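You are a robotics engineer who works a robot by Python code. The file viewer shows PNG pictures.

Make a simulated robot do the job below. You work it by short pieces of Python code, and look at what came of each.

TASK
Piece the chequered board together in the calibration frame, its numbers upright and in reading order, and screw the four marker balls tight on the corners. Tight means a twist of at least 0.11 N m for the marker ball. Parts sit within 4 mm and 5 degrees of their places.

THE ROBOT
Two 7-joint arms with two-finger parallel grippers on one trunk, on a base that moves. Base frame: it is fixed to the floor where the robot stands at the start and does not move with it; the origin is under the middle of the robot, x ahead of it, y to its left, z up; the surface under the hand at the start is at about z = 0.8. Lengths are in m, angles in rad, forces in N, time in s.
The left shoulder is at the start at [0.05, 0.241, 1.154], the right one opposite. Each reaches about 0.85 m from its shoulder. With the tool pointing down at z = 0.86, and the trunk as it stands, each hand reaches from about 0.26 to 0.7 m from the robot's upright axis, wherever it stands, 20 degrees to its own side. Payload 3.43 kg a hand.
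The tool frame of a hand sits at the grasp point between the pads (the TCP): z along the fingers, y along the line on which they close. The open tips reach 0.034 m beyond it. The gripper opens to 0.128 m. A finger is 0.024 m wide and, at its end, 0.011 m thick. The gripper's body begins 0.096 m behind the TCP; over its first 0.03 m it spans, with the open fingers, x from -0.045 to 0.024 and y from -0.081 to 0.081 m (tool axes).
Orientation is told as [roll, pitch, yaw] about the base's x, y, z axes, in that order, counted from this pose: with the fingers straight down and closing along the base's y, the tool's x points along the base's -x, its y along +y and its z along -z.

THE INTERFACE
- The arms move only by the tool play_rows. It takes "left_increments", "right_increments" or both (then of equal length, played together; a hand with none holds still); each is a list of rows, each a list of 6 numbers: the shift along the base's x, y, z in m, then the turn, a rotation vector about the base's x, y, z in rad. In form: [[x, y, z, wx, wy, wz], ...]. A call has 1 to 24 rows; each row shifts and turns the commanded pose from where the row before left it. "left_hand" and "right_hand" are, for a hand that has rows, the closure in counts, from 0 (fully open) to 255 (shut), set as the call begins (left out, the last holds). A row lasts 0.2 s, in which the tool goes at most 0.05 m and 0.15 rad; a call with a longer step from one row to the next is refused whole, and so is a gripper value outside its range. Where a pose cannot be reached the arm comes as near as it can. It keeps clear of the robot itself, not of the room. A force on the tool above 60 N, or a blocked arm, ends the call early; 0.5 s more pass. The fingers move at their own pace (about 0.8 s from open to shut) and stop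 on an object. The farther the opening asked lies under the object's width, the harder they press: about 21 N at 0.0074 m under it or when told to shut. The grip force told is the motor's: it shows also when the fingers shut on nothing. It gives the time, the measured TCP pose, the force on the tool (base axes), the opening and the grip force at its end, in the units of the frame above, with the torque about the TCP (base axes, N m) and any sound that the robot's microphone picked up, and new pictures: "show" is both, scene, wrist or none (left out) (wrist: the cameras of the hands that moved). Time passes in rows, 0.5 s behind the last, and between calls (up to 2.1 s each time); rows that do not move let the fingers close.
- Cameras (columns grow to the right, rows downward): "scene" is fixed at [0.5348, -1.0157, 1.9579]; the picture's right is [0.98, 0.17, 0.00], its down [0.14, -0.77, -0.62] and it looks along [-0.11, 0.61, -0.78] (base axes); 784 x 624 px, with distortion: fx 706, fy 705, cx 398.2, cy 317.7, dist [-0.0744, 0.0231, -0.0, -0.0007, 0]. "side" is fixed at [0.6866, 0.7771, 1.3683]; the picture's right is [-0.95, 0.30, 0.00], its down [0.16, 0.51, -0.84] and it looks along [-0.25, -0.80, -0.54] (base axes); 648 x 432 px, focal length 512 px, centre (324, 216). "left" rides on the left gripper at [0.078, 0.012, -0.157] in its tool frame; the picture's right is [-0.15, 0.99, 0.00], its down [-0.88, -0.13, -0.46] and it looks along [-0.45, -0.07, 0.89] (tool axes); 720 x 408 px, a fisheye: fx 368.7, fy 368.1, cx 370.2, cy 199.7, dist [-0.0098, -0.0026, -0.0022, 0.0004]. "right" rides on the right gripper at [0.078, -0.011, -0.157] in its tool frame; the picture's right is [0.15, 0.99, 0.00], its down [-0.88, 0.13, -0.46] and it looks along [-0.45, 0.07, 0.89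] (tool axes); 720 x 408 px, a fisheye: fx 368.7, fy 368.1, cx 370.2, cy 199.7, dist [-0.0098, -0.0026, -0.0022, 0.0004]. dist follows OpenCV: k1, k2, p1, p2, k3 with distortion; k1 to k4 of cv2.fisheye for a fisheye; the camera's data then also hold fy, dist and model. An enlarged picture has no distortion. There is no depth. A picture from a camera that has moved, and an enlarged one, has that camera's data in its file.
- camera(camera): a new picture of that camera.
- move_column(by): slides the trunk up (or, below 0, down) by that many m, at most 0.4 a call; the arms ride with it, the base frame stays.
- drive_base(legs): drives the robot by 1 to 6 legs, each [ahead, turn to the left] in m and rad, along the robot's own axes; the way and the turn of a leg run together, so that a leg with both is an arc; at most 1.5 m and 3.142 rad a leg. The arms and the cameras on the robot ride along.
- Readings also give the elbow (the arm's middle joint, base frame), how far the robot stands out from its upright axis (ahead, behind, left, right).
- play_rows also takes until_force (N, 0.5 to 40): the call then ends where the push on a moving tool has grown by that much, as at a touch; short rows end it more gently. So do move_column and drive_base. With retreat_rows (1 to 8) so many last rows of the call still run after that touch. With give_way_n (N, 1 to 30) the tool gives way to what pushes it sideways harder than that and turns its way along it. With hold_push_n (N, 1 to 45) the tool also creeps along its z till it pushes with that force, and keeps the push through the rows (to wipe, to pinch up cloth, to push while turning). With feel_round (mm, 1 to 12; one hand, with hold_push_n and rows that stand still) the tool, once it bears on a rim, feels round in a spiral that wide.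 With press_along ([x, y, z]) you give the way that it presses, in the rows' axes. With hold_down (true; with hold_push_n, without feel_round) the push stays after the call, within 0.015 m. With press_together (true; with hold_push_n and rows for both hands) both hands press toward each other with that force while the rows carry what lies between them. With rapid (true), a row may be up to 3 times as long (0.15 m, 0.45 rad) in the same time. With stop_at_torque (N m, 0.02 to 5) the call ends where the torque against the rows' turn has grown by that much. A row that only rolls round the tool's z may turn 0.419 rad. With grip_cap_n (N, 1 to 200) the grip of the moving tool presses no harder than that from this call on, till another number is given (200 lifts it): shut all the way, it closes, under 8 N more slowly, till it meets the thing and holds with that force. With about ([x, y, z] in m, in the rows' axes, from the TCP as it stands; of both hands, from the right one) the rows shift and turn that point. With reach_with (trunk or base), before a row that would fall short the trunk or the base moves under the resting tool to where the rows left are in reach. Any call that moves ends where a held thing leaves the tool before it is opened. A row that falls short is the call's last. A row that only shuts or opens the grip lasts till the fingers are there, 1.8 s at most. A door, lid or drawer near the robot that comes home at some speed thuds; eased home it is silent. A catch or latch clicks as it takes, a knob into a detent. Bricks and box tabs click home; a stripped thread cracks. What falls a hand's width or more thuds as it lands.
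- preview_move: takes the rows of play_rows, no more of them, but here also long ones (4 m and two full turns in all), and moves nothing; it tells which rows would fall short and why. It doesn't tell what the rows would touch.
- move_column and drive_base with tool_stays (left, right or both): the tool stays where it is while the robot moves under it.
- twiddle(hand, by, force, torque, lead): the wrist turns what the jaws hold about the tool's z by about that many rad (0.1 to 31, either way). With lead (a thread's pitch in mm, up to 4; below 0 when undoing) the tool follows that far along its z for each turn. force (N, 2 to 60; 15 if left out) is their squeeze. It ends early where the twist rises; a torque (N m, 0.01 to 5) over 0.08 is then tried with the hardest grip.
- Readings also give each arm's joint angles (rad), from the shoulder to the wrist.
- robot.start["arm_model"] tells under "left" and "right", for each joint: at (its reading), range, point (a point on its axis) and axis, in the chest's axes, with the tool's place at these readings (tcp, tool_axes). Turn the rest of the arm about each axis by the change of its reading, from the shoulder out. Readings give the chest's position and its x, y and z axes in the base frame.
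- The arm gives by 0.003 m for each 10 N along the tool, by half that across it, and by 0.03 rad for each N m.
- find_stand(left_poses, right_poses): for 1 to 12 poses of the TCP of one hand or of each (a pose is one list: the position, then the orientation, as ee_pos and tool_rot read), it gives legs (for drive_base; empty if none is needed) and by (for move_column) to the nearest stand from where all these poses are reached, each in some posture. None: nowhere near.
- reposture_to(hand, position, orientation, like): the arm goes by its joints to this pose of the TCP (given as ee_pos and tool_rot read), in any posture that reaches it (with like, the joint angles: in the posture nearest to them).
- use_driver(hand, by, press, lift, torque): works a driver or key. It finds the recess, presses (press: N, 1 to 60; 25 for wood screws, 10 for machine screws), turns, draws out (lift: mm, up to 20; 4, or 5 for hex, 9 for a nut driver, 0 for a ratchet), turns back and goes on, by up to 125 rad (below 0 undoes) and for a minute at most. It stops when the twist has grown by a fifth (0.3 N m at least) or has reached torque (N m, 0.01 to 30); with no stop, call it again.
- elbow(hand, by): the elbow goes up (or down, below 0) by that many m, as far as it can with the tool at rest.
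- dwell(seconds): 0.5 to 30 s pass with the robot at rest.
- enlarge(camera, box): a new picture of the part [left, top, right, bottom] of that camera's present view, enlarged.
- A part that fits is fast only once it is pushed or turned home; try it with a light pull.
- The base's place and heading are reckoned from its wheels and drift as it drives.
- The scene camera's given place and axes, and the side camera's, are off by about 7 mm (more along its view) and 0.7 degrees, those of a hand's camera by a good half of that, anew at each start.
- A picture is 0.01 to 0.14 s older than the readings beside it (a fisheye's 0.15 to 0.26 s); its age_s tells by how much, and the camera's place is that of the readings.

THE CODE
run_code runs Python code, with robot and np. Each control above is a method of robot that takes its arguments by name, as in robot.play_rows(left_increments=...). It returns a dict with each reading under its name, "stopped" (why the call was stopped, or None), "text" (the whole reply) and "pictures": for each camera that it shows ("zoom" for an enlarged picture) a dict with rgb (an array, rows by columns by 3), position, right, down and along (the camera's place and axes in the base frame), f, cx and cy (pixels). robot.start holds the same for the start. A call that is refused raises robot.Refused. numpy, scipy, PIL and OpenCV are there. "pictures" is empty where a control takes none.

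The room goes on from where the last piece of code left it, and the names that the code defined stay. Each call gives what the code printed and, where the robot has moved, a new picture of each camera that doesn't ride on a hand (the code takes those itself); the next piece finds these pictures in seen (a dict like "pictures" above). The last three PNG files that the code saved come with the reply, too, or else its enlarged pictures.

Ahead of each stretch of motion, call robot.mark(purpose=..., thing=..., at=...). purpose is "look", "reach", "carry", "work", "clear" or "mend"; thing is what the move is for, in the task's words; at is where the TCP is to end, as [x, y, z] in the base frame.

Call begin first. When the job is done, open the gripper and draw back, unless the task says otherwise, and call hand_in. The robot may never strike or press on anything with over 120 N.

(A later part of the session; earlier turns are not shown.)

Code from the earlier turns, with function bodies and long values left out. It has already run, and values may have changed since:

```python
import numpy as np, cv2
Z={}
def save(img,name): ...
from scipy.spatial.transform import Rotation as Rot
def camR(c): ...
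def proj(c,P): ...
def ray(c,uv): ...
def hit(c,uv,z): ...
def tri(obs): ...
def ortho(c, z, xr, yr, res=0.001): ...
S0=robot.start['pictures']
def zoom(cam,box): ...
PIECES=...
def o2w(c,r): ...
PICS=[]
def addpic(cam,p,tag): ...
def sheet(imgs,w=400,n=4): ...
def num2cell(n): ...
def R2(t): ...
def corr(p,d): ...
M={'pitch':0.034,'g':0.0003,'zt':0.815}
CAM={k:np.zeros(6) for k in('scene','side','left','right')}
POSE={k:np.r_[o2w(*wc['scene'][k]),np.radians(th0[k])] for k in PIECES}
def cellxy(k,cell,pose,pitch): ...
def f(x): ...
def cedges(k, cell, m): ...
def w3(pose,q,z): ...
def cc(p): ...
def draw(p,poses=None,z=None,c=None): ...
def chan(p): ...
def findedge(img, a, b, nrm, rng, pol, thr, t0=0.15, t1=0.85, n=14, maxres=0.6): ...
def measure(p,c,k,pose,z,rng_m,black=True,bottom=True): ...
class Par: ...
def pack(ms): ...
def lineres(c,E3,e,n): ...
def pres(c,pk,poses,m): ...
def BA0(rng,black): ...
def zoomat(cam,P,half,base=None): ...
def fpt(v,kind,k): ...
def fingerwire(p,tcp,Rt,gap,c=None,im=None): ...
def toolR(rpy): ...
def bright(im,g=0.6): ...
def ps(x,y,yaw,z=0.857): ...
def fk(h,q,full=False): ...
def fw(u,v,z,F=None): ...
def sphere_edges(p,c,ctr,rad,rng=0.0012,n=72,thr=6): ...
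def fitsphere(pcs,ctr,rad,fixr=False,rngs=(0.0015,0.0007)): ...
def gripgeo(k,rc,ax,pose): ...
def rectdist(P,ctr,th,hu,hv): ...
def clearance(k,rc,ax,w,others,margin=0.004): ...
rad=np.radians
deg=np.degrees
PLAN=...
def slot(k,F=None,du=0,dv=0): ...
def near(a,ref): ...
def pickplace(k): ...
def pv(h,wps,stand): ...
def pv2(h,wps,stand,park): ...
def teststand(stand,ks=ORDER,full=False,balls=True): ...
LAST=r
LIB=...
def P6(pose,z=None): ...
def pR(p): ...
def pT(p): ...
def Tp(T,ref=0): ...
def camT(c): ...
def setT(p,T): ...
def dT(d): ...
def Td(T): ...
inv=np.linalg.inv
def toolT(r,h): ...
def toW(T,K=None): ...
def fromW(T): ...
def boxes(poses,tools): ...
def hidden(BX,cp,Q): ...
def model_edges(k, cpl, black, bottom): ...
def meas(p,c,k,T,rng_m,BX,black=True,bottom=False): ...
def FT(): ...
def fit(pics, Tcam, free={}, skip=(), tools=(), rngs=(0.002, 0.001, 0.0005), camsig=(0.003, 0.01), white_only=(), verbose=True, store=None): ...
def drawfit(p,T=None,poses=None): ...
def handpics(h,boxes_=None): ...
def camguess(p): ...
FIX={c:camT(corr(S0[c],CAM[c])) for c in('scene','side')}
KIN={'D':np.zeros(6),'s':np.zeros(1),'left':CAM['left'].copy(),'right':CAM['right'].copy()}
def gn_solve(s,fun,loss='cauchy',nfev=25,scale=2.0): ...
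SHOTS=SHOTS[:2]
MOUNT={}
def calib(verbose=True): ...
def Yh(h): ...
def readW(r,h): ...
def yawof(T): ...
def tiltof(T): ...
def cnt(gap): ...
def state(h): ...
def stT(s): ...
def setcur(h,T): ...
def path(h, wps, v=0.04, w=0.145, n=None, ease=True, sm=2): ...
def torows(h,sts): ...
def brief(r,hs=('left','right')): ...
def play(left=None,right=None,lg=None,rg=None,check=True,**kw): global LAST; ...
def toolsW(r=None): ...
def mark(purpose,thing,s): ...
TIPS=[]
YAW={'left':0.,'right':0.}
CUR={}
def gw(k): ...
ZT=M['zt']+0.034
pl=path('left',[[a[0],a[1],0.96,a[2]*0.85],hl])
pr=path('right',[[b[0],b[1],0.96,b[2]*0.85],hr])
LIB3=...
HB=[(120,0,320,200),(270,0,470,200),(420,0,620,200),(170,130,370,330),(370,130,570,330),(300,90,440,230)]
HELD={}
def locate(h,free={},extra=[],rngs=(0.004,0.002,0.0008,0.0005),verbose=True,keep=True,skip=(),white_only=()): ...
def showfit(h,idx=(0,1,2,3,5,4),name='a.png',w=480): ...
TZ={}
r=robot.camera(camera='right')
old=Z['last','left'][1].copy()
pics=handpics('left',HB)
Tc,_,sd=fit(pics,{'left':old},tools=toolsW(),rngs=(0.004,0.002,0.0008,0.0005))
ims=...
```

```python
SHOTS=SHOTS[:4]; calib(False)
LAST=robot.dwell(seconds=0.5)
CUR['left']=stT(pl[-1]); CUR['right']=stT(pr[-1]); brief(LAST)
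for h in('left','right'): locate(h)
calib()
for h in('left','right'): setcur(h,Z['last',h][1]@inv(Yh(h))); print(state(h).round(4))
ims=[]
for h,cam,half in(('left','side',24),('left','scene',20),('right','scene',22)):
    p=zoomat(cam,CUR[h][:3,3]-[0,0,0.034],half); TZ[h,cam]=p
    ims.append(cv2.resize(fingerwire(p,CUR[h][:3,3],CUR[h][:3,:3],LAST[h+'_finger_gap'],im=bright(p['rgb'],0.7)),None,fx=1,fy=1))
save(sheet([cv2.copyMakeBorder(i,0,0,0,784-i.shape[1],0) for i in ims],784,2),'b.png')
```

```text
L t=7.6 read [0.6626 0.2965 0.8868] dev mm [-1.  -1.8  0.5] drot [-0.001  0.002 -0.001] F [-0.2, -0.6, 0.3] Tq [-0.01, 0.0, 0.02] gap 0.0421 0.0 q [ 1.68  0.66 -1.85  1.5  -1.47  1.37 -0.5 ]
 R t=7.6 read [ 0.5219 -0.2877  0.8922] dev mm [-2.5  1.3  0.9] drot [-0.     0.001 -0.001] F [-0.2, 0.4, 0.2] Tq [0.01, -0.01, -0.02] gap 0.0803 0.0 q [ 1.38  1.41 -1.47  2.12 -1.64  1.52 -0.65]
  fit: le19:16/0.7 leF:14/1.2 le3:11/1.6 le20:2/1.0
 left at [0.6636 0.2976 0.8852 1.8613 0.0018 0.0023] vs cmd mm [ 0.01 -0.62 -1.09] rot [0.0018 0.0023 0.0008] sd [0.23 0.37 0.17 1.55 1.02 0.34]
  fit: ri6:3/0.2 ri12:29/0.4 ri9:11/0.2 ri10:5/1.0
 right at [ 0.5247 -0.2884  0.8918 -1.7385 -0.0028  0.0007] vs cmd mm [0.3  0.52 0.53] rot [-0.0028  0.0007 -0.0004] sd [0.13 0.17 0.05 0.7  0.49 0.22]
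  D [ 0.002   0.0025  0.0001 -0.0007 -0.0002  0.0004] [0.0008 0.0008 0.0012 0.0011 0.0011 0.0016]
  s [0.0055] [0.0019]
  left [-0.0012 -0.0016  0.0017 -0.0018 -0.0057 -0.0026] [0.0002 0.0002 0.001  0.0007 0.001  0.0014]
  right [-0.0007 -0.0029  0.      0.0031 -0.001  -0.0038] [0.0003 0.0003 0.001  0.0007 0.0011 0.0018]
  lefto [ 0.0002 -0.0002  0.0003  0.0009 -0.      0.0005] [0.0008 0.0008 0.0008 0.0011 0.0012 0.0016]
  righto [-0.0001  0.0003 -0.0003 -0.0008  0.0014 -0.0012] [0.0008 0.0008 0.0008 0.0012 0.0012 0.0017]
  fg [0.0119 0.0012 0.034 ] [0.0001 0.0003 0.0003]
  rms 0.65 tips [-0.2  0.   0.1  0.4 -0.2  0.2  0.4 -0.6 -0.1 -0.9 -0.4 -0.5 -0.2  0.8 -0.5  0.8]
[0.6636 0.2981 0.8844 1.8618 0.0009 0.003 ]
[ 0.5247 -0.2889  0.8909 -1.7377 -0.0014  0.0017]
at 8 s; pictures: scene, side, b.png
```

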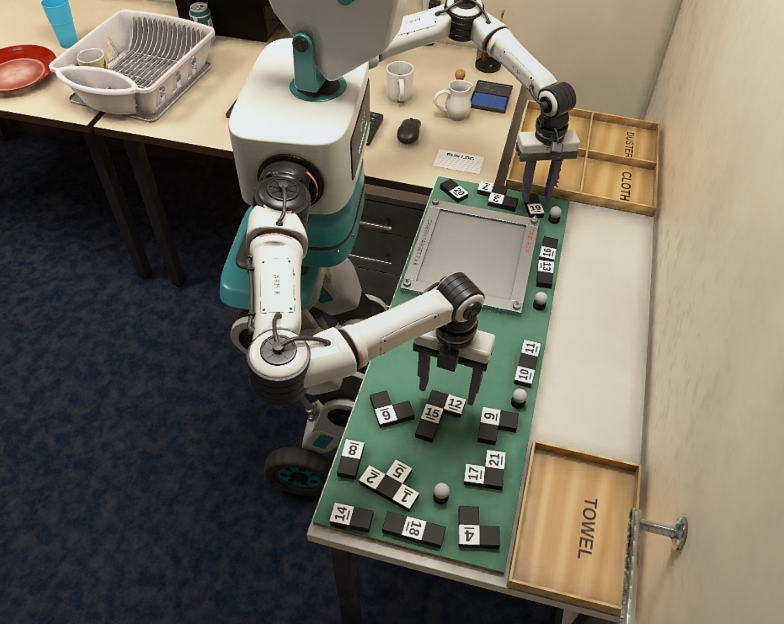

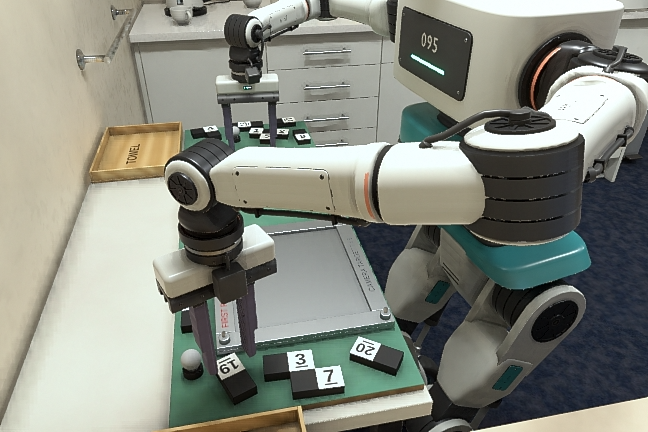

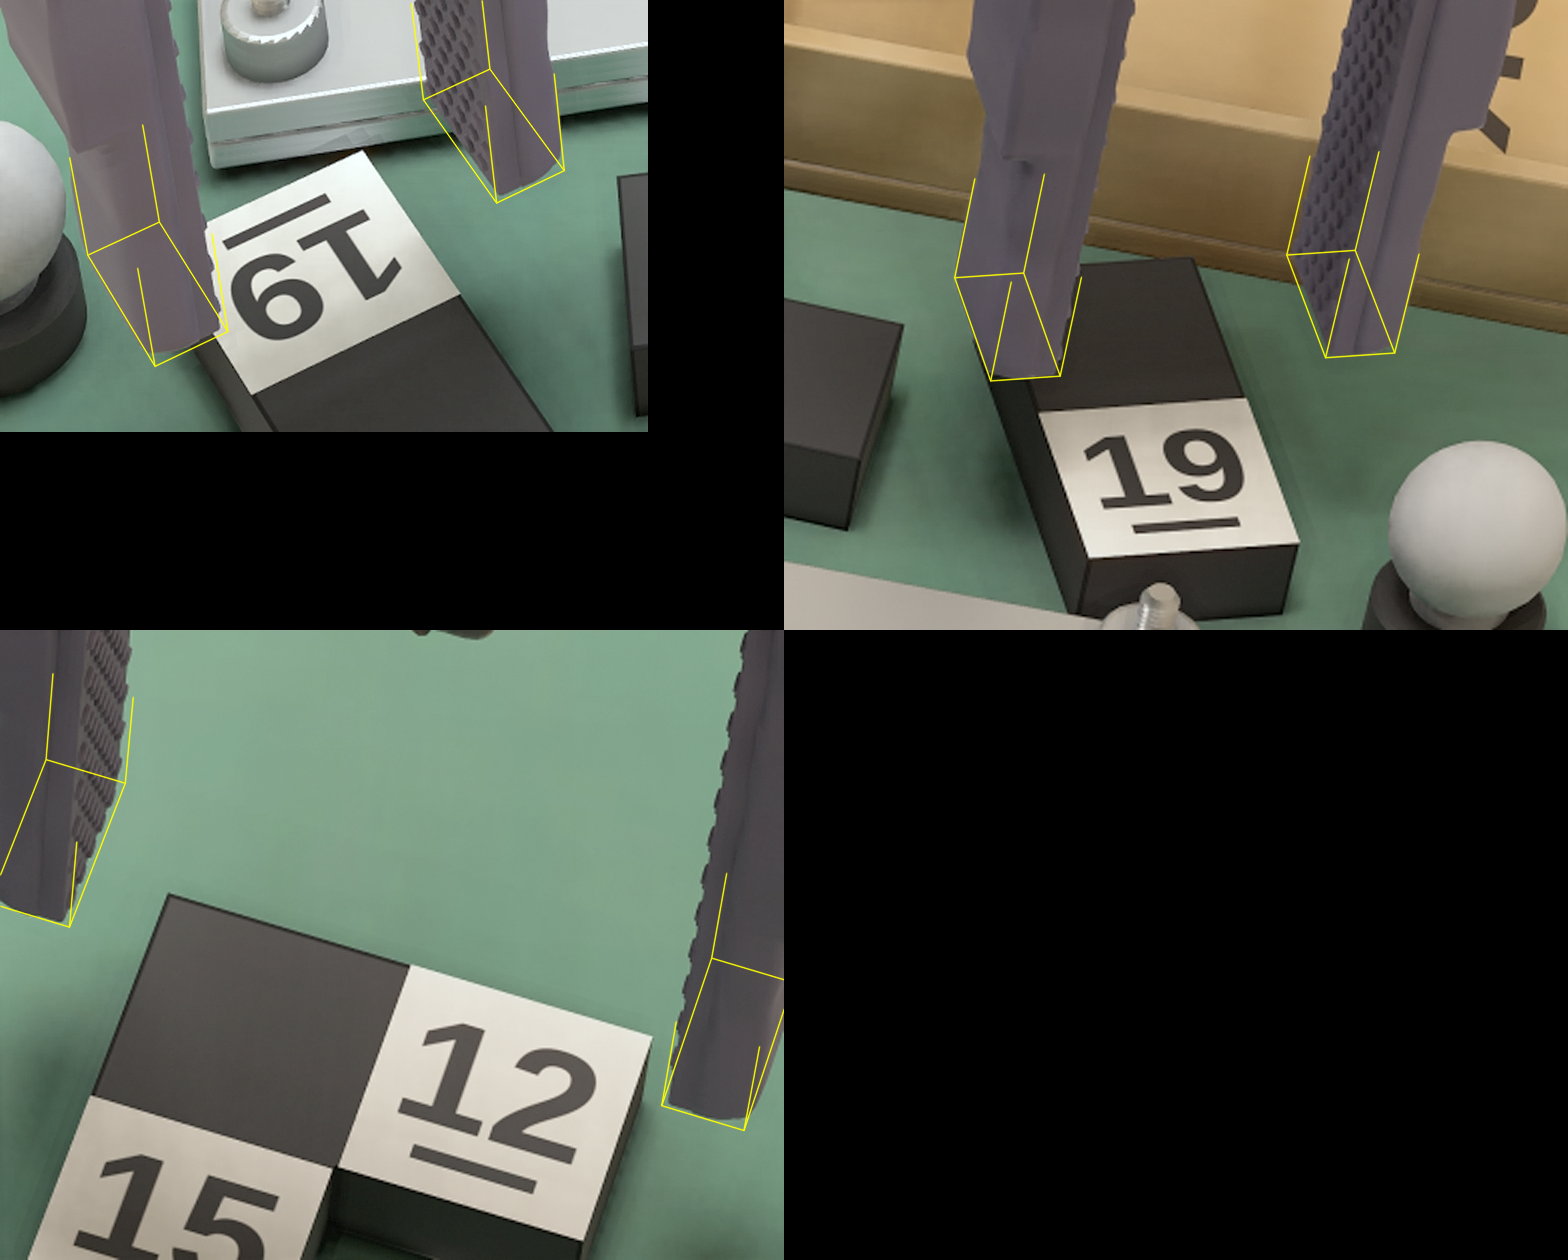

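```python
def addtip(h,p,uv,w=2.5,fixed=True):
    gap=LAST[h+'_finger_gap']; Tc=Z['last',h][1]; best=None
    for sx in(1,-1):
        for sy in(1,-1):
            q=np.array([sx*0.0119,sy*(gap/2+0.001),0.034,1]); u=proj(cc(p),(CUR[h]@q)[:3]) if fixed else proj(setT(p,Yh(h)),q[:3]); d=np.linalg.norm(u-uv)
            if best is None or d<best[0]: best=(d,sx,sy)
    TIPS.append((h,p,Tc if fixed else None,gap,best[1],best[2],np.array(uv,float)+0.5,w))
for h,cam,pts in(('left','side',[(220,329),(499,196)]),('left','scene',[(274,375),(546,353)]),('right','scene',[(64,292),(668,474)])):
    for uv in pts: addtip(h,TZ[h,cam],np.array(uv))
calib()
for h in('left','right'): setcur(h,Z['last',h][1]@inv(Yh(h))); print(state(h).round(4))
def still(p,n=2): return list(p)+[p[-1]]*n
def NAME(k): return 'board piece '+'/'.join(str(r*7//2+ (c+ (r*7)%2)//2+1) for r,c in sorted(PIECES[k]) if (r+c)%2==0)
print([NAME(k) for k in PIECES])
def grab(k,depth,off=(0,0)):
    h=PLAN[k][0]; POSE[k]=P6(POSE[k]); _,rc,ax,w,y0,y1=PLAN[k]
    c,y=gripgeo(k,rc,ax,POSE[k]); y=near(y,YAW[h]); c=c+np.asarray(off); z=ZT-depth
    mark('reach',NAME(k),[c[0],c[1],z])
    p=path(h,[[c[0],c[1],ZT+0.008,y],[c[0],c[1],z,y]],v=0.005,sm=1)
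    r=play(**{h:p},until_force=8)
    if r['stopped']: return False
    r=play(**{h:[p[-1]]*2,h[0]+'g':max(0,gw(k)-0.010)},check=False)
    HELD[h]=(k,inv(CUR[h])@pT(POSE[k])); return True
def ingrip(h):
    k,G=HELD[h]; _,rc,ax,w,y0,y1=PLAN[k]; r0,c0=PIECES[k][0]
    q=G@np.array([-(rc[0]-r0)*M['pitch'],-(rc[1]-c0)*M['pitch'],0,1]); ang=np.arctan2(G[1,0],G[0,0])
    print('  in grip: x %.2f y %.2f depth %.2f mm, yaw %.4f, tilt'%(q[0]*1e3,q[1]*1e3,(0.034-q[2])*1e3,(ang+np.pi/4)%(np.pi/2)-np.pi/4),G[:2,2].round(4))
FREE6=[0.002,0.002,0.01,0.0005,0.003,0.003]
if grab(19,0.0065):
    locate('left',free={19:FREE6}); ingrip('left'); print(POSE[19].round(4)); showfit('left',idx=(1,5))
    p=zoomat('side',CUR['left'][:3,3]-[0,0,0.034],24); save(fingerwire(p,CUR['left'][:3,3],CUR['left'][:3,:3],LAST['left_finger_gap'],im=bright(p['rgb'],0.6)),'b.png')
```

```text
D [ 0.0019  0.0025  0.0006 -0.0007 -0.0003  0.0005] [0.0008 0.0008 0.0009 0.0011 0.0011 0.0016]
  s [0.0053] [0.0019]
  left [-0.0012 -0.0016  0.0023 -0.0018 -0.0057 -0.0025] [0.0002 0.0002 0.0003 0.0007 0.001  0.0013]
  right [-0.0007 -0.003   0.0004  0.003  -0.001  -0.0037] [0.0003 0.0003 0.0004 0.0007 0.0011 0.0017]
  lefto [ 0.0002 -0.0002  0.0004  0.0008  0.0001  0.0006] [0.0008 0.0008 0.0008 0.0011 0.0012 0.0016]
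  righto [-0.0001  0.0003 -0.0004 -0.0008  0.0015 -0.0012] [0.0008 0.0008 0.0008 0.0011 0.0012 0.0017]
  fg [0.0119 0.0009 0.034 ] [0.0001 0.0001 0.0003]
  rms 0.65 tips [-0.6 -0.1 -0.3  0.5 -0.1  0.1  0.5 -0.5 -0.4 -0.9 -0.7 -0.5  0.2  1.  -0.2  0.9 -0.  -0.   0.5 -0.4 -1.2 -0.6  0.7  0.5 -0.4 -0.3  0.3 -0.1]
[0.6637 0.2978 0.885  1.862  0.0009 0.003 ]
[ 0.5247 -0.2888  0.8913 -1.7377 -0.0014  0.0017]
['board piece 1/2/5', 'board piece 3/7', 'board piece 4', 'board piece 6', 'board piece 9', 'board piece 8', 'board piece 10/11', 'board piece 12/15', 'board piece 13', 'board piece 14', 'board piece 16', 'board piece 17/21', 'board piece 18', 'board piece 19', 'board piece 20']
 L t=9.6 read [0.6638 0.2983 0.8547] dev mm [ 0.2  0.1 -0.2] drot [-0.002 -0.002  0.001] F [-0.1, -0.1, 0.1] Tq [-0.01, 0.0, 0.0] gap 0.0421 0.1 q [ 1.62  0.65 -1.86  1.48 -1.5   1.31 -0.5 ]
   None ["left joints allow a turn about the tool's z of: [2.443, -3.491]"]
 L t=10.6 read [0.6638 0.2983 0.8546] dev mm [ 0.2  0.1 -0.3] drot [-0.002 -0.002  0.001] F [-0.3, -0.4, 0.4] Tq [0.01, 0.06, 0.02] gap 0.0329 17.9 q [ 1.62  0.65 -1.86  1.48 -1.5   1.31 -0.5 ]
   None ["left joints allow a turn about the tool's z of: [2.443, -3.491]"]
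  fit: le19:13/0.4 leF:11/0.6 le3:8/0.8
 left at [ 0.6648  0.298   0.8554  1.8632 -0.0043 -0.0037] vs cmd mm [ 1.24 -0.28  0.55] rot [-0.0043 -0.0037  0.0026] sd [0.49 0.45 0.29 2.25 2.38 1.12]
  in grip: x -1.51 y -0.06 depth 4.85 mm, yaw -0.0010, tilt [ 0.0034 -0.0016]
[ 0.668   0.2879  1.8642  0.8262 -0.0015 -0.0011]
at 11 s; pictures: scene, side, a.png, b.png
```

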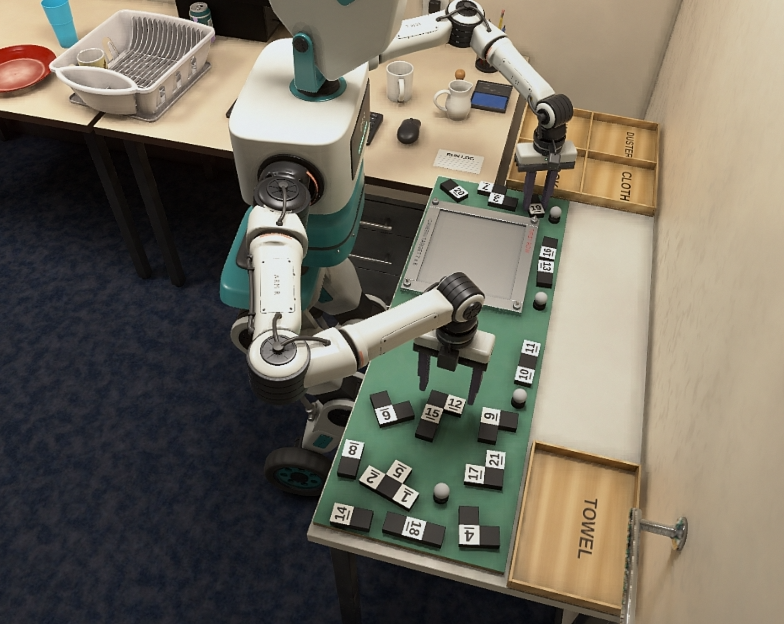

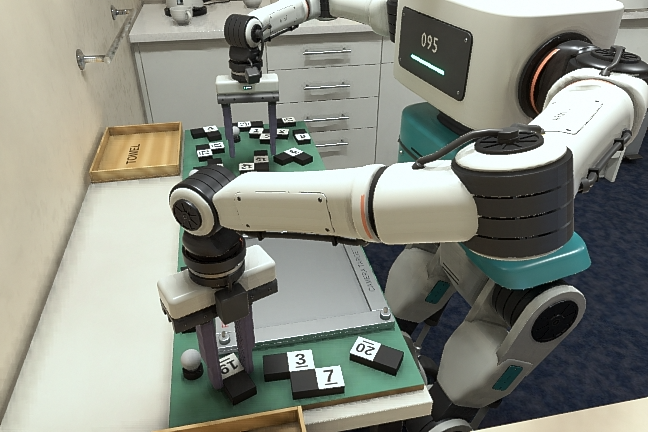

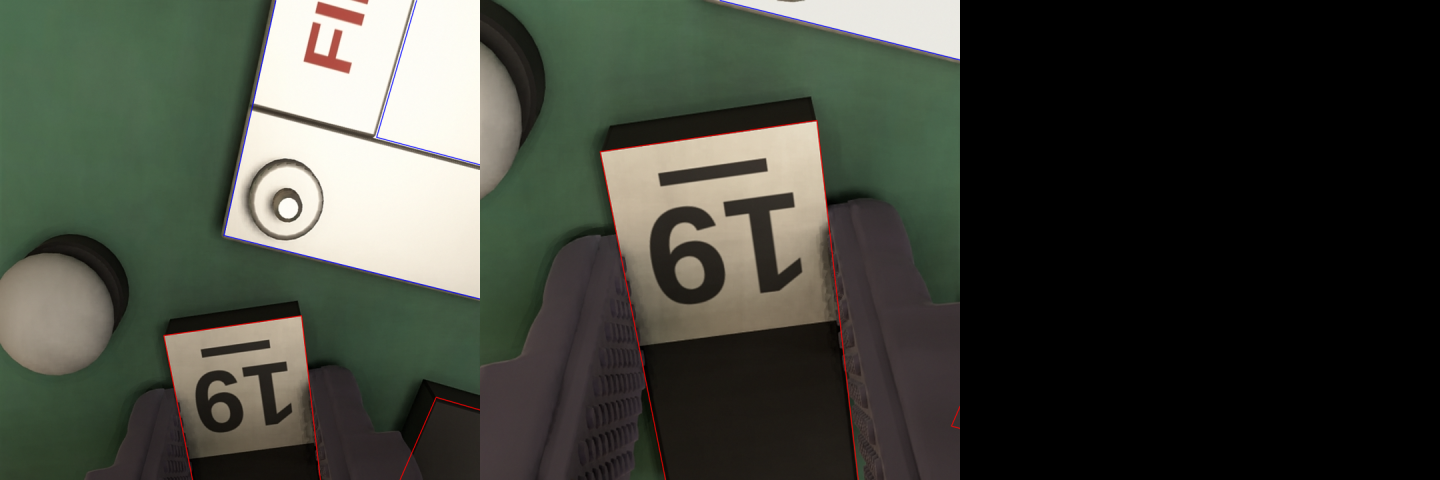

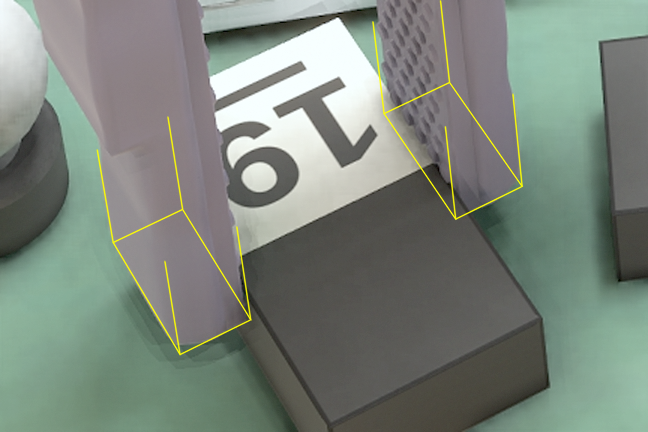

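```python
SHOTS=SHOTS[:6]
POSE0={k:P6(v).copy() for k,v in POSE.items()}; POSE0[19]=P6([0.667,0.2868,rad(106.6)])
gz=[dict(zoom('left',b),cam='left') for b in[(325,110,415,200),(320,150,420,250)]]
ex19=[zoomat('side',[0.662,0.303,0.827],36),zoomat('scene',[0.662,0.303,0.827],40)]
groups=[('scene',[p for p in PICS if p['cam']=='scene'],FIX['scene'],0),('side',[p for p in PICS if p['cam']=='side'],FIX['side'],0),
 ('l0',[p for p in PICS if p['cam']=='left'],SHOTS[0]['W'],0),('r0',[p for p in PICS if p['cam']=='right'],SHOTS[1]['W'],0),
 ('l1',Z['pics','left'],SHOTS[2]['W'],0),('r1',Z['pics','right'],SHOTS[3]['W'],0),('r2',Z['last','right'][0],SHOTS[5]['W'],0),
 ('l3',Z['last','left'][0]+gz,Z['last','left'][1],1),('side',ex19[:1],FIX['side'],1),('scene',ex19[1:],FIX['scene'],1)]
tl={'l0':0,'r0':1,'l1':2,'r1':3,'r2':5}
PS=dict(POSE0); PS['19b']=P6(POSE[19][:3]); D=[]
for nm,pics,T,late in groups:
    tools=[(SHOTS[tl[nm]]['W']@inv(Yh(SHOTS[tl[nm]]['h'])),0.128 if nm!='r2' else 0.0803)] if nm in tl else (toolsW() if late else [])
    BX=boxes(POSE0,tools)
    for p in pics:
        for k in PIECES:
            key='19b' if(late and k==19) else k
            ms=meas(p,setT(p,T),k,pT(PS[key]),0.0009,BX,black=True,bottom=True)
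            if not ms: continue
            E=np.array([m[0] for m in ms]); d=E[:,1]-E[:,0]; no=np.stack([-d[:,1],d[:,0],0*d[:,0]],-1); no/=np.linalg.norm(no,axis=1)[:,None]
            off=np.abs((E[:,0]*no).sum(1))/M['pitch']; outer=np.abs(off%1-0.5)>0.001
            cls=np.array([{'w':0 if o else 1,'t':2,'b':3}[m[3]] for m,o in zip(ms,outer)])
            D.append((nm,p,key,E,no,cls,np.array([m[1] for m in ms]),np.array([m[2] for m in ms]),np.array([m[4] for m in ms])))
T0={nm:T for nm,_,T,_ in groups}
P=Par()
for nm in T0: P.add(nm,np.zeros(6),1e-6 if nm=='side' else [0.003]*3+[0.005]*3)
for k in PS: P.add(k,PS[k][:3])
P.add('off',np.zeros(4),0.001); P.add('pxw',np.zeros(4),1); P.add('pxb',np.zeros(4),1); P.add('dT',0,0.001); P.add('sc',0,0.01); P.add('zz',[0,0],0.003); P.add('tl',[0,0],0.003)
ci={'scene':0,'side':1,'left':2,'right':3}
def fun(v,split=False):
    Ti={nm:inv(T0[nm]@dT(v[nm])) for nm in T0}; Tk={k:pT(np.r_[v[k],M['zt']+v['tl']@(v[k][:2]-[0.55,-0.1])*0,0,0]) for k in PS}; out=[]
    for nm,p,k,E,no,cls,e,n,sc in D:
        E2=E*[1+v['sc'][0],1+v['sc'][0],1+v['dT'][0]/M['T']]+(no*v['off'][cls][:,None])[:,None,:]
        Tq=Ti[nm]@Tk[k]; q=E2@Tq[:3,:3].T+Tq[:3,3]; uv=q[...,:2]/q[...,2:]*p['f']+[p['cx'],p['cy']]
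        t=uv[:,1]-uv[:,0]; t/=np.linalg.norm(t,axis=1)[:,None]; nr=np.stack([-t[:,1],t[:,0]],-1); nr*=np.sign((nr*n).sum(1))[:,None]
        b=np.where(cls<2,v['pxw'][ci[p['cam']]],v['pxb'][ci[p['cam']]])
        out.append((((e-uv[:,:1])*nr[:,None,:]).sum(-1)-b[:,None])/np.hypot(0.2,sc*0.02)[:,None])
    return out if split else np.concatenate(out).ravel()
v=P.solve(fun); print(len(P.res),np.median(np.abs(P.res)))
for k in('off','dT'): print(k,(v[k]*1000).round(3),(P.sd[k]*1000).round(3))
for k in('pxw','pxb','sc'): print(k,v[k].round(4),P.sd[k].round(4))
for nm in T0: print(nm,(v[nm]*1000).round(2),(P.sd[nm]*1000).round(2))
for k in PS: print(k,((v[k]-PS[k][:3])*1000).round(2),end='; ')
o=fun(v,True); print()
for nm in T0: print(nm,[np.round(np.median(np.concatenate([r[d[5]==c].ravel() for d,r in zip(D,o) if d[0]==nm]+[[0]])),2) for c in range(4)],np.median(np.abs(np.concatenate([r.ravel() for d,r in zip(D,o) if d[0]==nm]))).round(2))
GB=(v,T0,PS)
save(sheet([bright(gz[0]['rgb'],0.5),bright(gz[1]['rgb'],0.5)],720,2),'a.png')
```

```text
2374 0.35841115371906496
off [-0.189 -0.3   -0.18  -0.138] [0.007 0.007 0.012 0.011]
dT [-0.093] [0.013]
pxw [0.1175 0.259  0.2142 0.4257] [0.0214 0.0171 0.0191 0.0205]
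pxb [-0.1261 -0.2635 -0.2315 -0.4296] [0.0342 0.0271 0.0287 0.0296]
sc [0.0001] [0.0001]
scene [-0.24  0.15  0.23  0.08  0.18 -0.09] [0.15 0.1  0.09 0.07 0.1  0.08]
side [ 0.  0. -0.  0. -0.  0.] [0. 0. 0. 0. 0. 0.]
l0 [-0.03  0.05  0.    0.07  0.04  0.01] [0.04 0.04 0.03 0.08 0.06 0.03]
r0 [-0.08  0.05  0.02  0.05  0.12  0.02] [0.06 0.1  0.02 0.2  0.08 0.04]
l1 [-0.1  -0.14 -0.06 -0.39  0.19  0.12] [0.07 0.25 0.07 0.57 0.13 0.08]
r1 [-0.14 -0.13 -0.01 -0.27  0.25 -0.07] [0.05 0.07 0.02 0.14 0.07 0.04]
r2 [ 0.03  0.43  0.32  1.83 -0.04 -0.45] [0.07 0.07 0.03 0.29 0.25 0.11]
l3 [ 0.31 -1.36 -0.26 -4.76 -0.98  2.58] [0.1  0.15 0.05 0.67 0.43 0.23]
1 [ 0.01  0.01 -0.03]; 3 [0.06 0.04 0.17]; 4 [0.03 0.05 0.47]; 6 [0.05 0.01 1.36]; 9 [ 0.01 -0.02 -0.16]; 8 [ 0.02 -0.04 -0.05]; 10 [0.01 0.   0.1 ]; 12 [-0.02  0.01  0.44]; 13 [-0.   -0.01 -0.34]; 14 [0.07 0.03 0.36]; 16 [-0.01  0.01  0.69]; 17 [ 0.01 -0.01 -0.02]; 18 [ 0.    0.05 -0.09]; 19 [0.01 0.01 0.27]; 20 [-0.02  0.04 -0.67]; 19b [-0.07 -0.88 -2.49]; 
scene [np.float64(-0.03), np.float64(0.05), np.float64(0.0), np.float64(0.06)] 0.41
side [np.float64(-0.06), np.float64(0.02), np.float64(0.03), np.float64(0.08)] 0.28
l0 [np.float64(-0.06), np.float64(-0.01), np.float64(-0.72), np.float64(-0.01)] 0.48
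r0 [np.float64(-0.11), np.float64(0.07), np.float64(-0.17), np.float64(0.08)] 0.29
l1 [np.float64(-0.0), np.float64(0.0), np.float64(1.0), np.float64(0.14)] 0.3
r1 [np.float64(0.12), np.float64(0.17), np.float64(0.46), np.float64(-0.02)] 0.3
r2 [np.float64(-0.06), np.float64(-0.1), np.float64(-0.29), np.float64(-0.39)] 0.4
l3 [np.float64(0.24), np.float64(0.13), np.float64(-0.6), np.float64(-0.25)] 0.32
at 11 s; pictures: a.png
```

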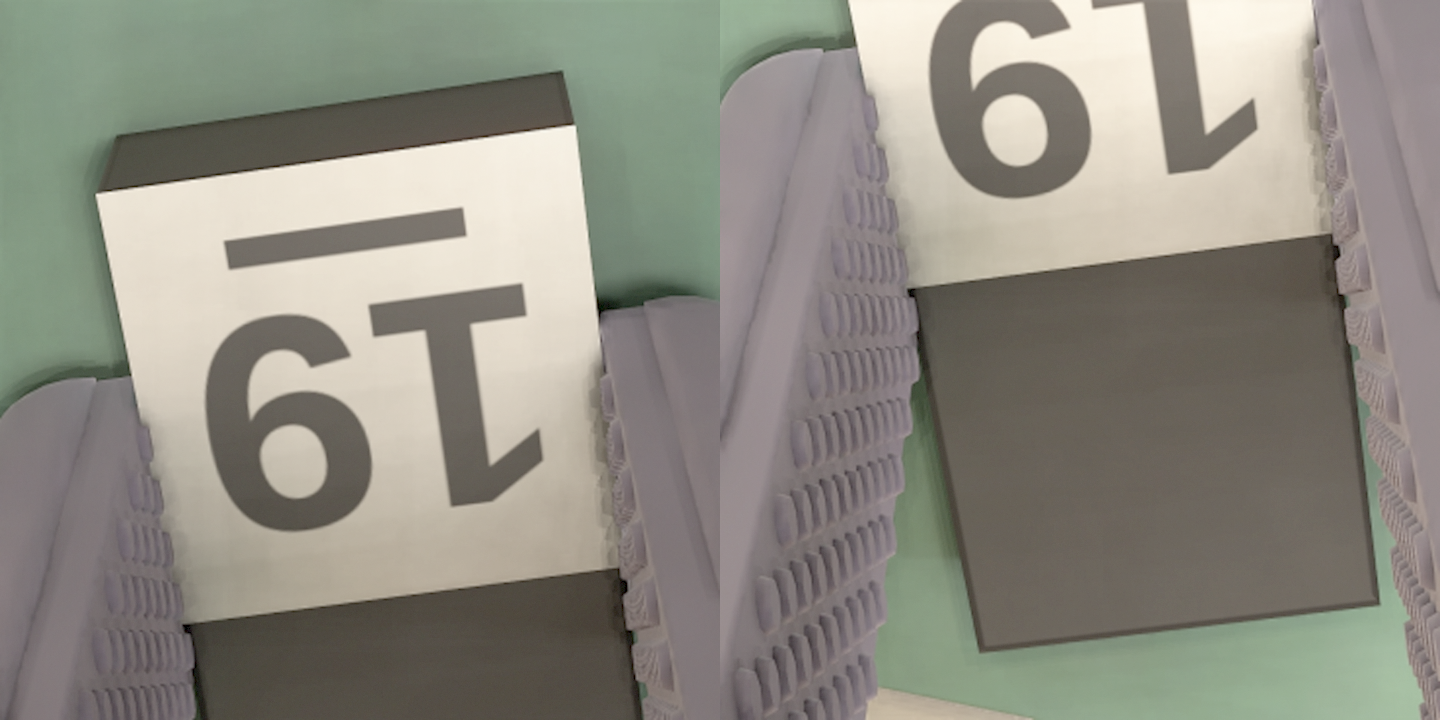

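```python
v,T0,PS=GB
M['g']=0.0003; M['T']=0.0152
for k in PIECES: POSE[k]=P6(v[k])
POSE[19]=P6(v['19b']); FIX['scene']=T0['scene']@dT(v['scene']); CAM['scene']=Td(inv(camT(S0['scene']))@FIX['scene'])
for nm,i in tl.items(): SHOTS[i]['W']=T0[nm]@dT(v[nm])
PXB={'scene':0.12,'side':0.26,'left':0.22,'right':0.43}
src=LIB
src=src.replace("if white: out.append((A,B,no,'w'))","if white: sh=no*(0 if o else -0.0003); out.append((A+sh,B+sh,no,'w'))")
src=src.replace("np.array([{'w':M['bw'],'f':0}.get(m[3],M['bb']) for m in ms])","np.array([{'w':1,'f':0}.get(m[3],-1)*PXB[p['cam']] for m in ms])")
src=src.replace("np.hypot(0.3,m[4]*(0.2 if m[3]=='f' else 0.04 if k in free else 0.08))","np.hypot(0.3,m[4]*(0.6 if m[3]=='f' else 0.03 if k in free else 0.06))")
src=src.replace("P.add(h,Td(inv(T0[h])@Tcam[h]),","P.add(h,Td(Yh(h)@inv(T0[h])@Tcam[h]@inv(Yh(h))),")
src=src.replace("Tc={h:T0[h]@dT(v[h]) for h in Tcam}","Tc={h:T0[h]@YI[h]@dT(v[h])@YY[h] for h in Tcam}").replace("for h in Tcam: Tcam[h]=T0[h]@dT(v[h])","for h in Tcam: Tcam[h]=T0[h]@YI[h]@dT(v[h])@YY[h]")
src=src.replace("    for rng in rngs:\n        BX=boxes","    YY={h:Yh(h) for h in Tcam}; YI={h:inv(YY[h]) for h in Tcam}\n    for rng in rngs:\n        BX=boxes")
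src=src.replace("def toolsW(r): return [(toW(toolT(r,h)),r[h+'_finger_gap']) for h in('left','right')]\n","")
LIB=src; exec(LIB)
LIB3=LIB3.replace("camsig=(0.002,0.004)","camsig=(0.001,0.0013)").replace("pred[:3,3]*0.4+Tr[:3,3]*0.3+(Tn[:3,3]+KIN[h+'o'][:3])*0.3","pred[:3,3]*0.6+Tr[:3,3]*0.2+(Tn[:3,3]+KIN[h+'o'][:3])*0.2").replace("HELD={}\n","")
LIB3=LIB3.replace("0.6*Rot.from_matrix(Tr[:3,:3]@pred[:3,:3].T).as_rotvec()","0.3*Rot.from_matrix(Tr[:3,:3]@pred[:3,:3].T).as_rotvec()+0.3*(Rot.from_matrix(Tn[:3,:3]@pred[:3,:3].T).as_rotvec()+KIN[h+'o'][3:])")
LIB3=LIB3.replace("    for hh,(k,G) in HELD.items(): POSE[k]=Tp(CUR[hh]@G)\n","    for hh,(k,G) in HELD.items():\n        POSE[k]=Tp(CUR[hh]@G)\n        if onmat and hh==h: POSE[k][3:]=M['zt'],0,0\n").replace("white_only=()):","white_only=(),onmat=False):")
exec(LIB3)
calib()
setcur('right',SHOTS[5]['W']@inv(Yh('right')))
a,_=pickplace(19); CUR['left']=stT([a[0],a[1],ZT-0.0065,a[2],0,0]); HELD['left']=(19,inv(CUR['left'])@pT(POSE[19]))
ONMAT=[0.002,0.002,0.01,0.00005,0.0005,0.0005]
locate('left',free={19:ONMAT},extra=ex19,onmat=True); ingrip('left'); print(POSE[19].round(4))
ZF=0.8203+M['T']   # top of a piece lying in the frame
def toolfor(h,pose,zb):
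    # tool state that puts the held piece level at pose (x,y,th), its bottom zb above the frame's floor
    k,G=HELD[h]; T=pT(np.r_[pose[:3],ZF+zb,0,0])@inv(G); y=near(yawof(T),rad(PLAN[k][5]))
    return np.r_[T[:3,3],y,tiltof(T)]
def inframe(k,pose=None):
    p=P6(POSE[k] if pose is None else pose); s=slot(k); cs=np.mean(PIECES[k],0)
    d=R2(-s[2])@(cellxy(k,cs,p,M['pitch'])-cellxy(k,cs,s,M['pitch'])); dth=(p[2]-s[2]+np.pi)%(2*np.pi)-np.pi
    zc=(pT(p)@np.array([-(cs[0]-PIECES[k][0][0])*M['pitch'],-(cs[1]-PIECES[k][0][1])*M['pitch'],0,1]))[2]
    return np.r_[d*1000,dth,(zc-ZF)*1000,p[4:]]
def pr_(k): q=inframe(k); print(f'  P{k}: up {q[0]:.2f} left {q[1]:.2f} mm, turn {deg(q[2]):.2f} deg, high {q[3]:.2f} mm, tilt {q[4]:.4f} {q[5]:.4f}')
def carry(k,du,dv,zb=0.019,via=None,zc=0.905,other=None,og=None):
    h=PLAN[k][0]; s=state(h); t=toolfor(h,slot(k,du=du,dv=dv),zb); mark('carry',NAME(k),t)
    up=s.copy(); up[2]=zc; dn=t.copy(); dn[2]=zc; up[3]+=0.06*(t[3]-s[3]); dn[3]-=0.05*(t[3]-s[3])
    a=up+(dn-up)*0.12; a[:2]=up[:2]+(dn-up)[:2]*0.1; b=up+(dn-up)*0.9
    w=[up,a]+([np.r_[via,zc,(s[3]+t[3])/2,0,0]] if via is not None else [])+[b,dn,t]
    p=still(path(h,w,sm=1)); o='left' if h=='right' else 'right'
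    return h,p
h,p=carry(19,0.0015,-0.0025); print(len(p)); print(np.array(p)[:,:4].round(3))
```

```text
D [ 0.0019  0.0024  0.0005 -0.0004 -0.0006  0.0006] [0.0008 0.0008 0.0009 0.0011 0.0011 0.0016]
  s [0.0057] [0.0019]
  left [-0.0012 -0.0016  0.0023 -0.0019 -0.0057 -0.0024] [0.0002 0.0002 0.0003 0.0007 0.001  0.0013]
  right [-0.0005 -0.0028  0.0004  0.0037 -0.0017 -0.0041] [0.0003 0.0003 0.0004 0.0007 0.0011 0.0017]
  lefto [ 0.0002 -0.0002  0.0004  0.0005  0.0001  0.0006] [0.0008 0.0008 0.0008 0.0011 0.0012 0.0016]
  righto [-0.0001  0.0003 -0.0004 -0.0001  0.0011 -0.0011] [0.0008 0.0008 0.0008 0.0011 0.0012 0.0017]
  fg [0.0119 0.0009 0.034 ] [0.0001 0.0001 0.0003]
  rms 0.66 tips [-0.6 -0.1 -0.3  0.4 -0.1  0.2  0.5 -0.5 -0.4 -0.8 -0.7 -0.4  0.2  0.9 -0.2  0.8 -0.  -0.   0.5 -0.4 -1.3 -0.6  0.7  0.5 -0.4 -0.3  0.3 -0.1]
  fit: le19:14/0.2 leF:11/0.6 le3:8/0.2 si19:2/0.5 sc19:5/0.4
 left at [ 0.6648  0.2975  0.8553  1.8608 -0.0008 -0.0026] vs cmd mm [ 0.22 -0.95  0.5 ] rot [-0.0008 -0.0026 -0.0009] sd [0.05 0.05 0.09 0.9  0.99 0.49]
  in grip: x -1.08 y 0.03 depth 6.04 mm, yaw -0.0015, tilt [ 0.0013 -0.0024]
[ 0.6679  0.2871  1.8623  0.8274 -0.0002  0.    ]
17
[[ 0.665  0.297  0.875  1.813]
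 [ 0.661  0.295  0.902  1.713]
 [ 0.648  0.288  0.905  1.567]
 [ 0.631  0.279  0.905  1.421]
 [ 0.614  0.269  0.905  1.274]
 [ 0.598  0.26   0.905  1.128]
 [ 0.581  0.251  0.905  0.982]
 [ 0.564  0.241  0.905  0.836]
 [ 0.547  0.232  0.905  0.689]
 [ 0.53   0.222  0.905  0.543]
 [ 0.513  0.213  0.905  0.397]
 [ 0.496  0.203  0.905  0.251]
 [ 0.479  0.194  0.905  0.104]
 [ 0.468  0.187  0.899 -0.018]
 [ 0.468  0.187  0.882 -0.091]
 [ 0.468  0.187  0.882 -0.091]
 [ 0.468  0.187  0.882 -0.091]]
at 11 s; pictures: 424_zoom.png, 425_zoom.png, 426_zoom.png
```

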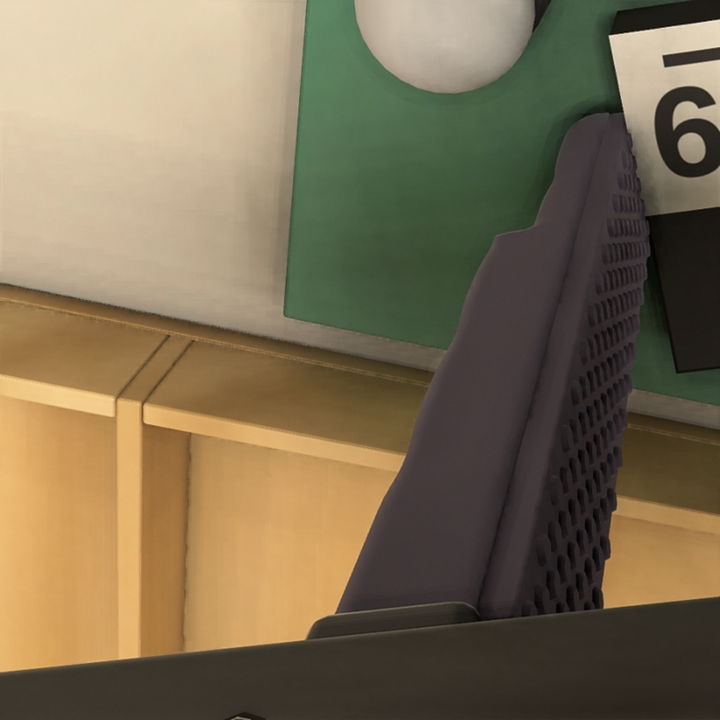

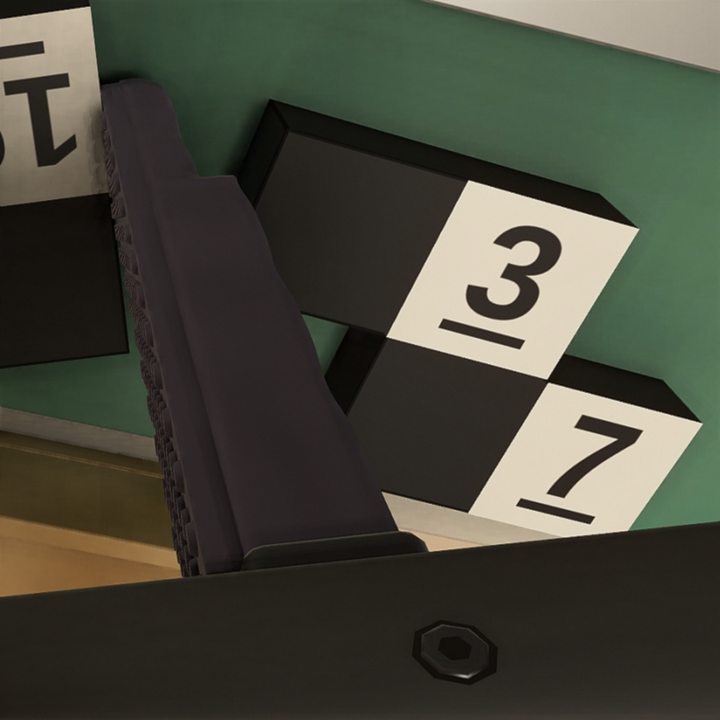

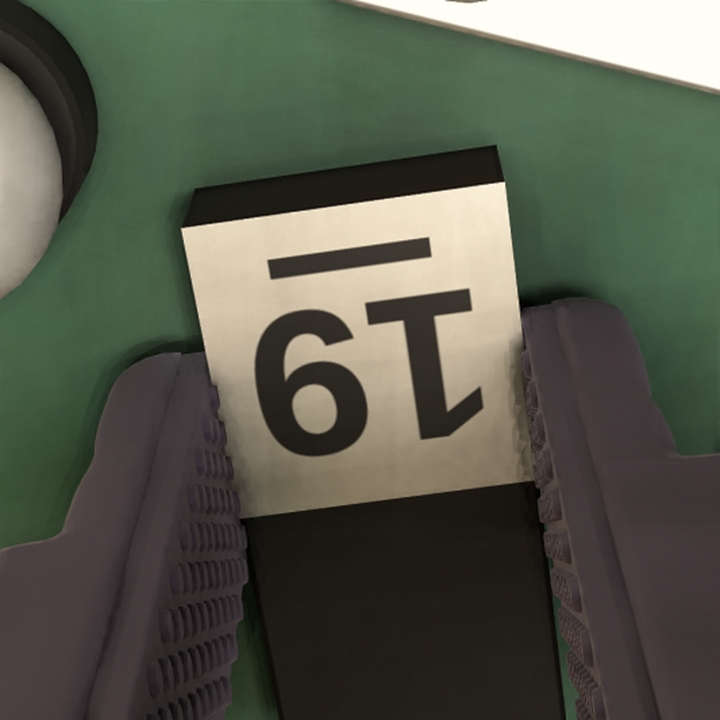

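```python
def prof(n,r=2):
    sp=np.minimum(1,(np.minimum(np.arange(n),np.arange(n)[::-1])+1)/(r+1)); return np.cumsum(sp)/sp.sum()
def arc(h,t,zc,via=None,lift=2,sink=1,v=0.04,w=0.147,s=None):
    # rise, swing over (bulging through via), sink: one flowing path
    s=state(h) if s is None else s; t=np.r_[t,np.zeros(6-len(t))]
    mid=(s[:2]+t[:2])/2; ctl=mid if via is None else 2*np.asarray(via)-mid
    uu=np.linspace(0,1,101)[:,None]; C=(1-uu)**2*s[:2]+2*uu*(1-uu)*ctl+uu**2*t[:2]; L=np.r_[0,np.cumsum(np.linalg.norm(np.diff(C,axis=0),axis=1)+1e-12)]
    need=max(L[-1]/v,abs(t[3]-s[3])/w,1); r=2 if need<16 else 1; n=int(np.ceil(need+r)); f=np.r_[np.zeros(lift),prof(n,r),np.ones(sink)]; N=len(f)
    up=s[2]+np.cumsum(np.minimum(0.006+0.008*np.arange(N),0.022)); dn=t[2]+np.r_[np.cumsum(np.minimum(0.005+0.007*np.arange(N-1),0.022))[::-1],0]
    z=np.minimum(np.minimum(up,dn),zc)
    lo=s[2]-np.cumsum(np.minimum(0.006+0.008*np.arange(N),0.03)); z=np.maximum(z,lo); z[-1]=t[2]
    return [np.r_[np.interp(fi*L[-1],L,C[:,0]),np.interp(fi*L[-1],L,C[:,1]),zi,s[3:]+(t[3:]-s[3:])*fi] for fi,zi in zip(f,z)]
def run(P,G={},**kw):
    # P: {hand: states}; split over calls only if over 24 rows
    n=max(len(p) for p in P.values()); P={h:list(p)+[p[-1]]*(n-len(p)) for h,p in P.items()}
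    cuts=[0,n] if n<=24 else [0,n-24,n]
    for a,b in zip(cuts,cuts[1:]):
        r=play(**{h:p[a:b] for h,p in P.items()},**({h[0]+'g':g for h,g in G.items()} if a==0 else {}),**kw)
        if r['stopped']: break
    return r
def carry(k,du,dv,zb=0.019,via=None,zc=0.905,lift=2):
    h=PLAN[k][0]; t=toolfor(h,slot(k,du=du,dv=dv),zb); mark('carry',NAME(k),t)
    return still(arc(h,t,zc,via,lift=lift),1)
def fixedviews(k,half=(40,34)):
    p=P6(POSE[k]); q=np.r_[cellxy(k,np.mean(PIECES[k],0),p,M['pitch']),p[3]]
    return [zoomat('side',q,half[0]+4*len(PIECES[k])),zoomat('scene',q,half[1]+3*len(PIECES[k]))]
def look(k,free=None,others={},show=True):
    h=PLAN[k][0]; POSE[k]=Tp(CUR[h]@HELD[h][1]); G0=HELD[h][1].copy(); ex=fixedviews(k)
    locate(h,free={k:free or [0.002,0.002,0.004,0.001,0.002,0.002],**others},extra=ex,rngs=(0.003,0.0015,0.0007,0.0005))
    ingrip(h); pr_(k)
    for o in others: pr_(o)
    if show:
        pics,T,_=Z['last',h]; save(sheet([drawfit(pics[i],T) for i in(1,3,4,5)]+[drawfit(p) for p in ex],520,3),'a.png')
p=carry(19,0.0015,-0.0025); print(len(p))
run({'left':p}); look(19)
```

```text
20
 L t=14.9 read [0.4663 0.1868 0.8827] dev mm [-1.5 -0.6  0.3] drot [-0.003  0.006 -0.001] F [-0.1, 0.1, -0.5] Tq [-0.01, -0.01, 0.02] gap 0.0329 18.5 q [ 1.69  0.63 -1.84  2.24 -1.61  1.35 -1.67]
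   None ["left joints allow a turn about the tool's z of: [1.222, -4.712]"]
  fit: leF:19/0.1 le19:12/0.3 le3:4/0.5 le20:8/0.6 si19:2/0.9 sc19:2/1.1
 left at [ 0.4659  0.1881  0.8822 -0.0906 -0.0046  0.0063] vs cmd mm [-1.94  0.66 -0.22] rot [-0.0023  0.0048  0.0001] sd [0.07 0.08 0.11 0.7  0.72 0.41]
  in grip: x -1.23 y -0.03 depth 5.67 mm, yaw -0.0007, tilt [ 0.0043 -0.0035]
  P19: up -0.48 left -2.16 mm, turn -0.04 deg, high 18.39 mm, tilt -0.0015 0.0017
at 15 s; pictures: scene, side, a.png
```

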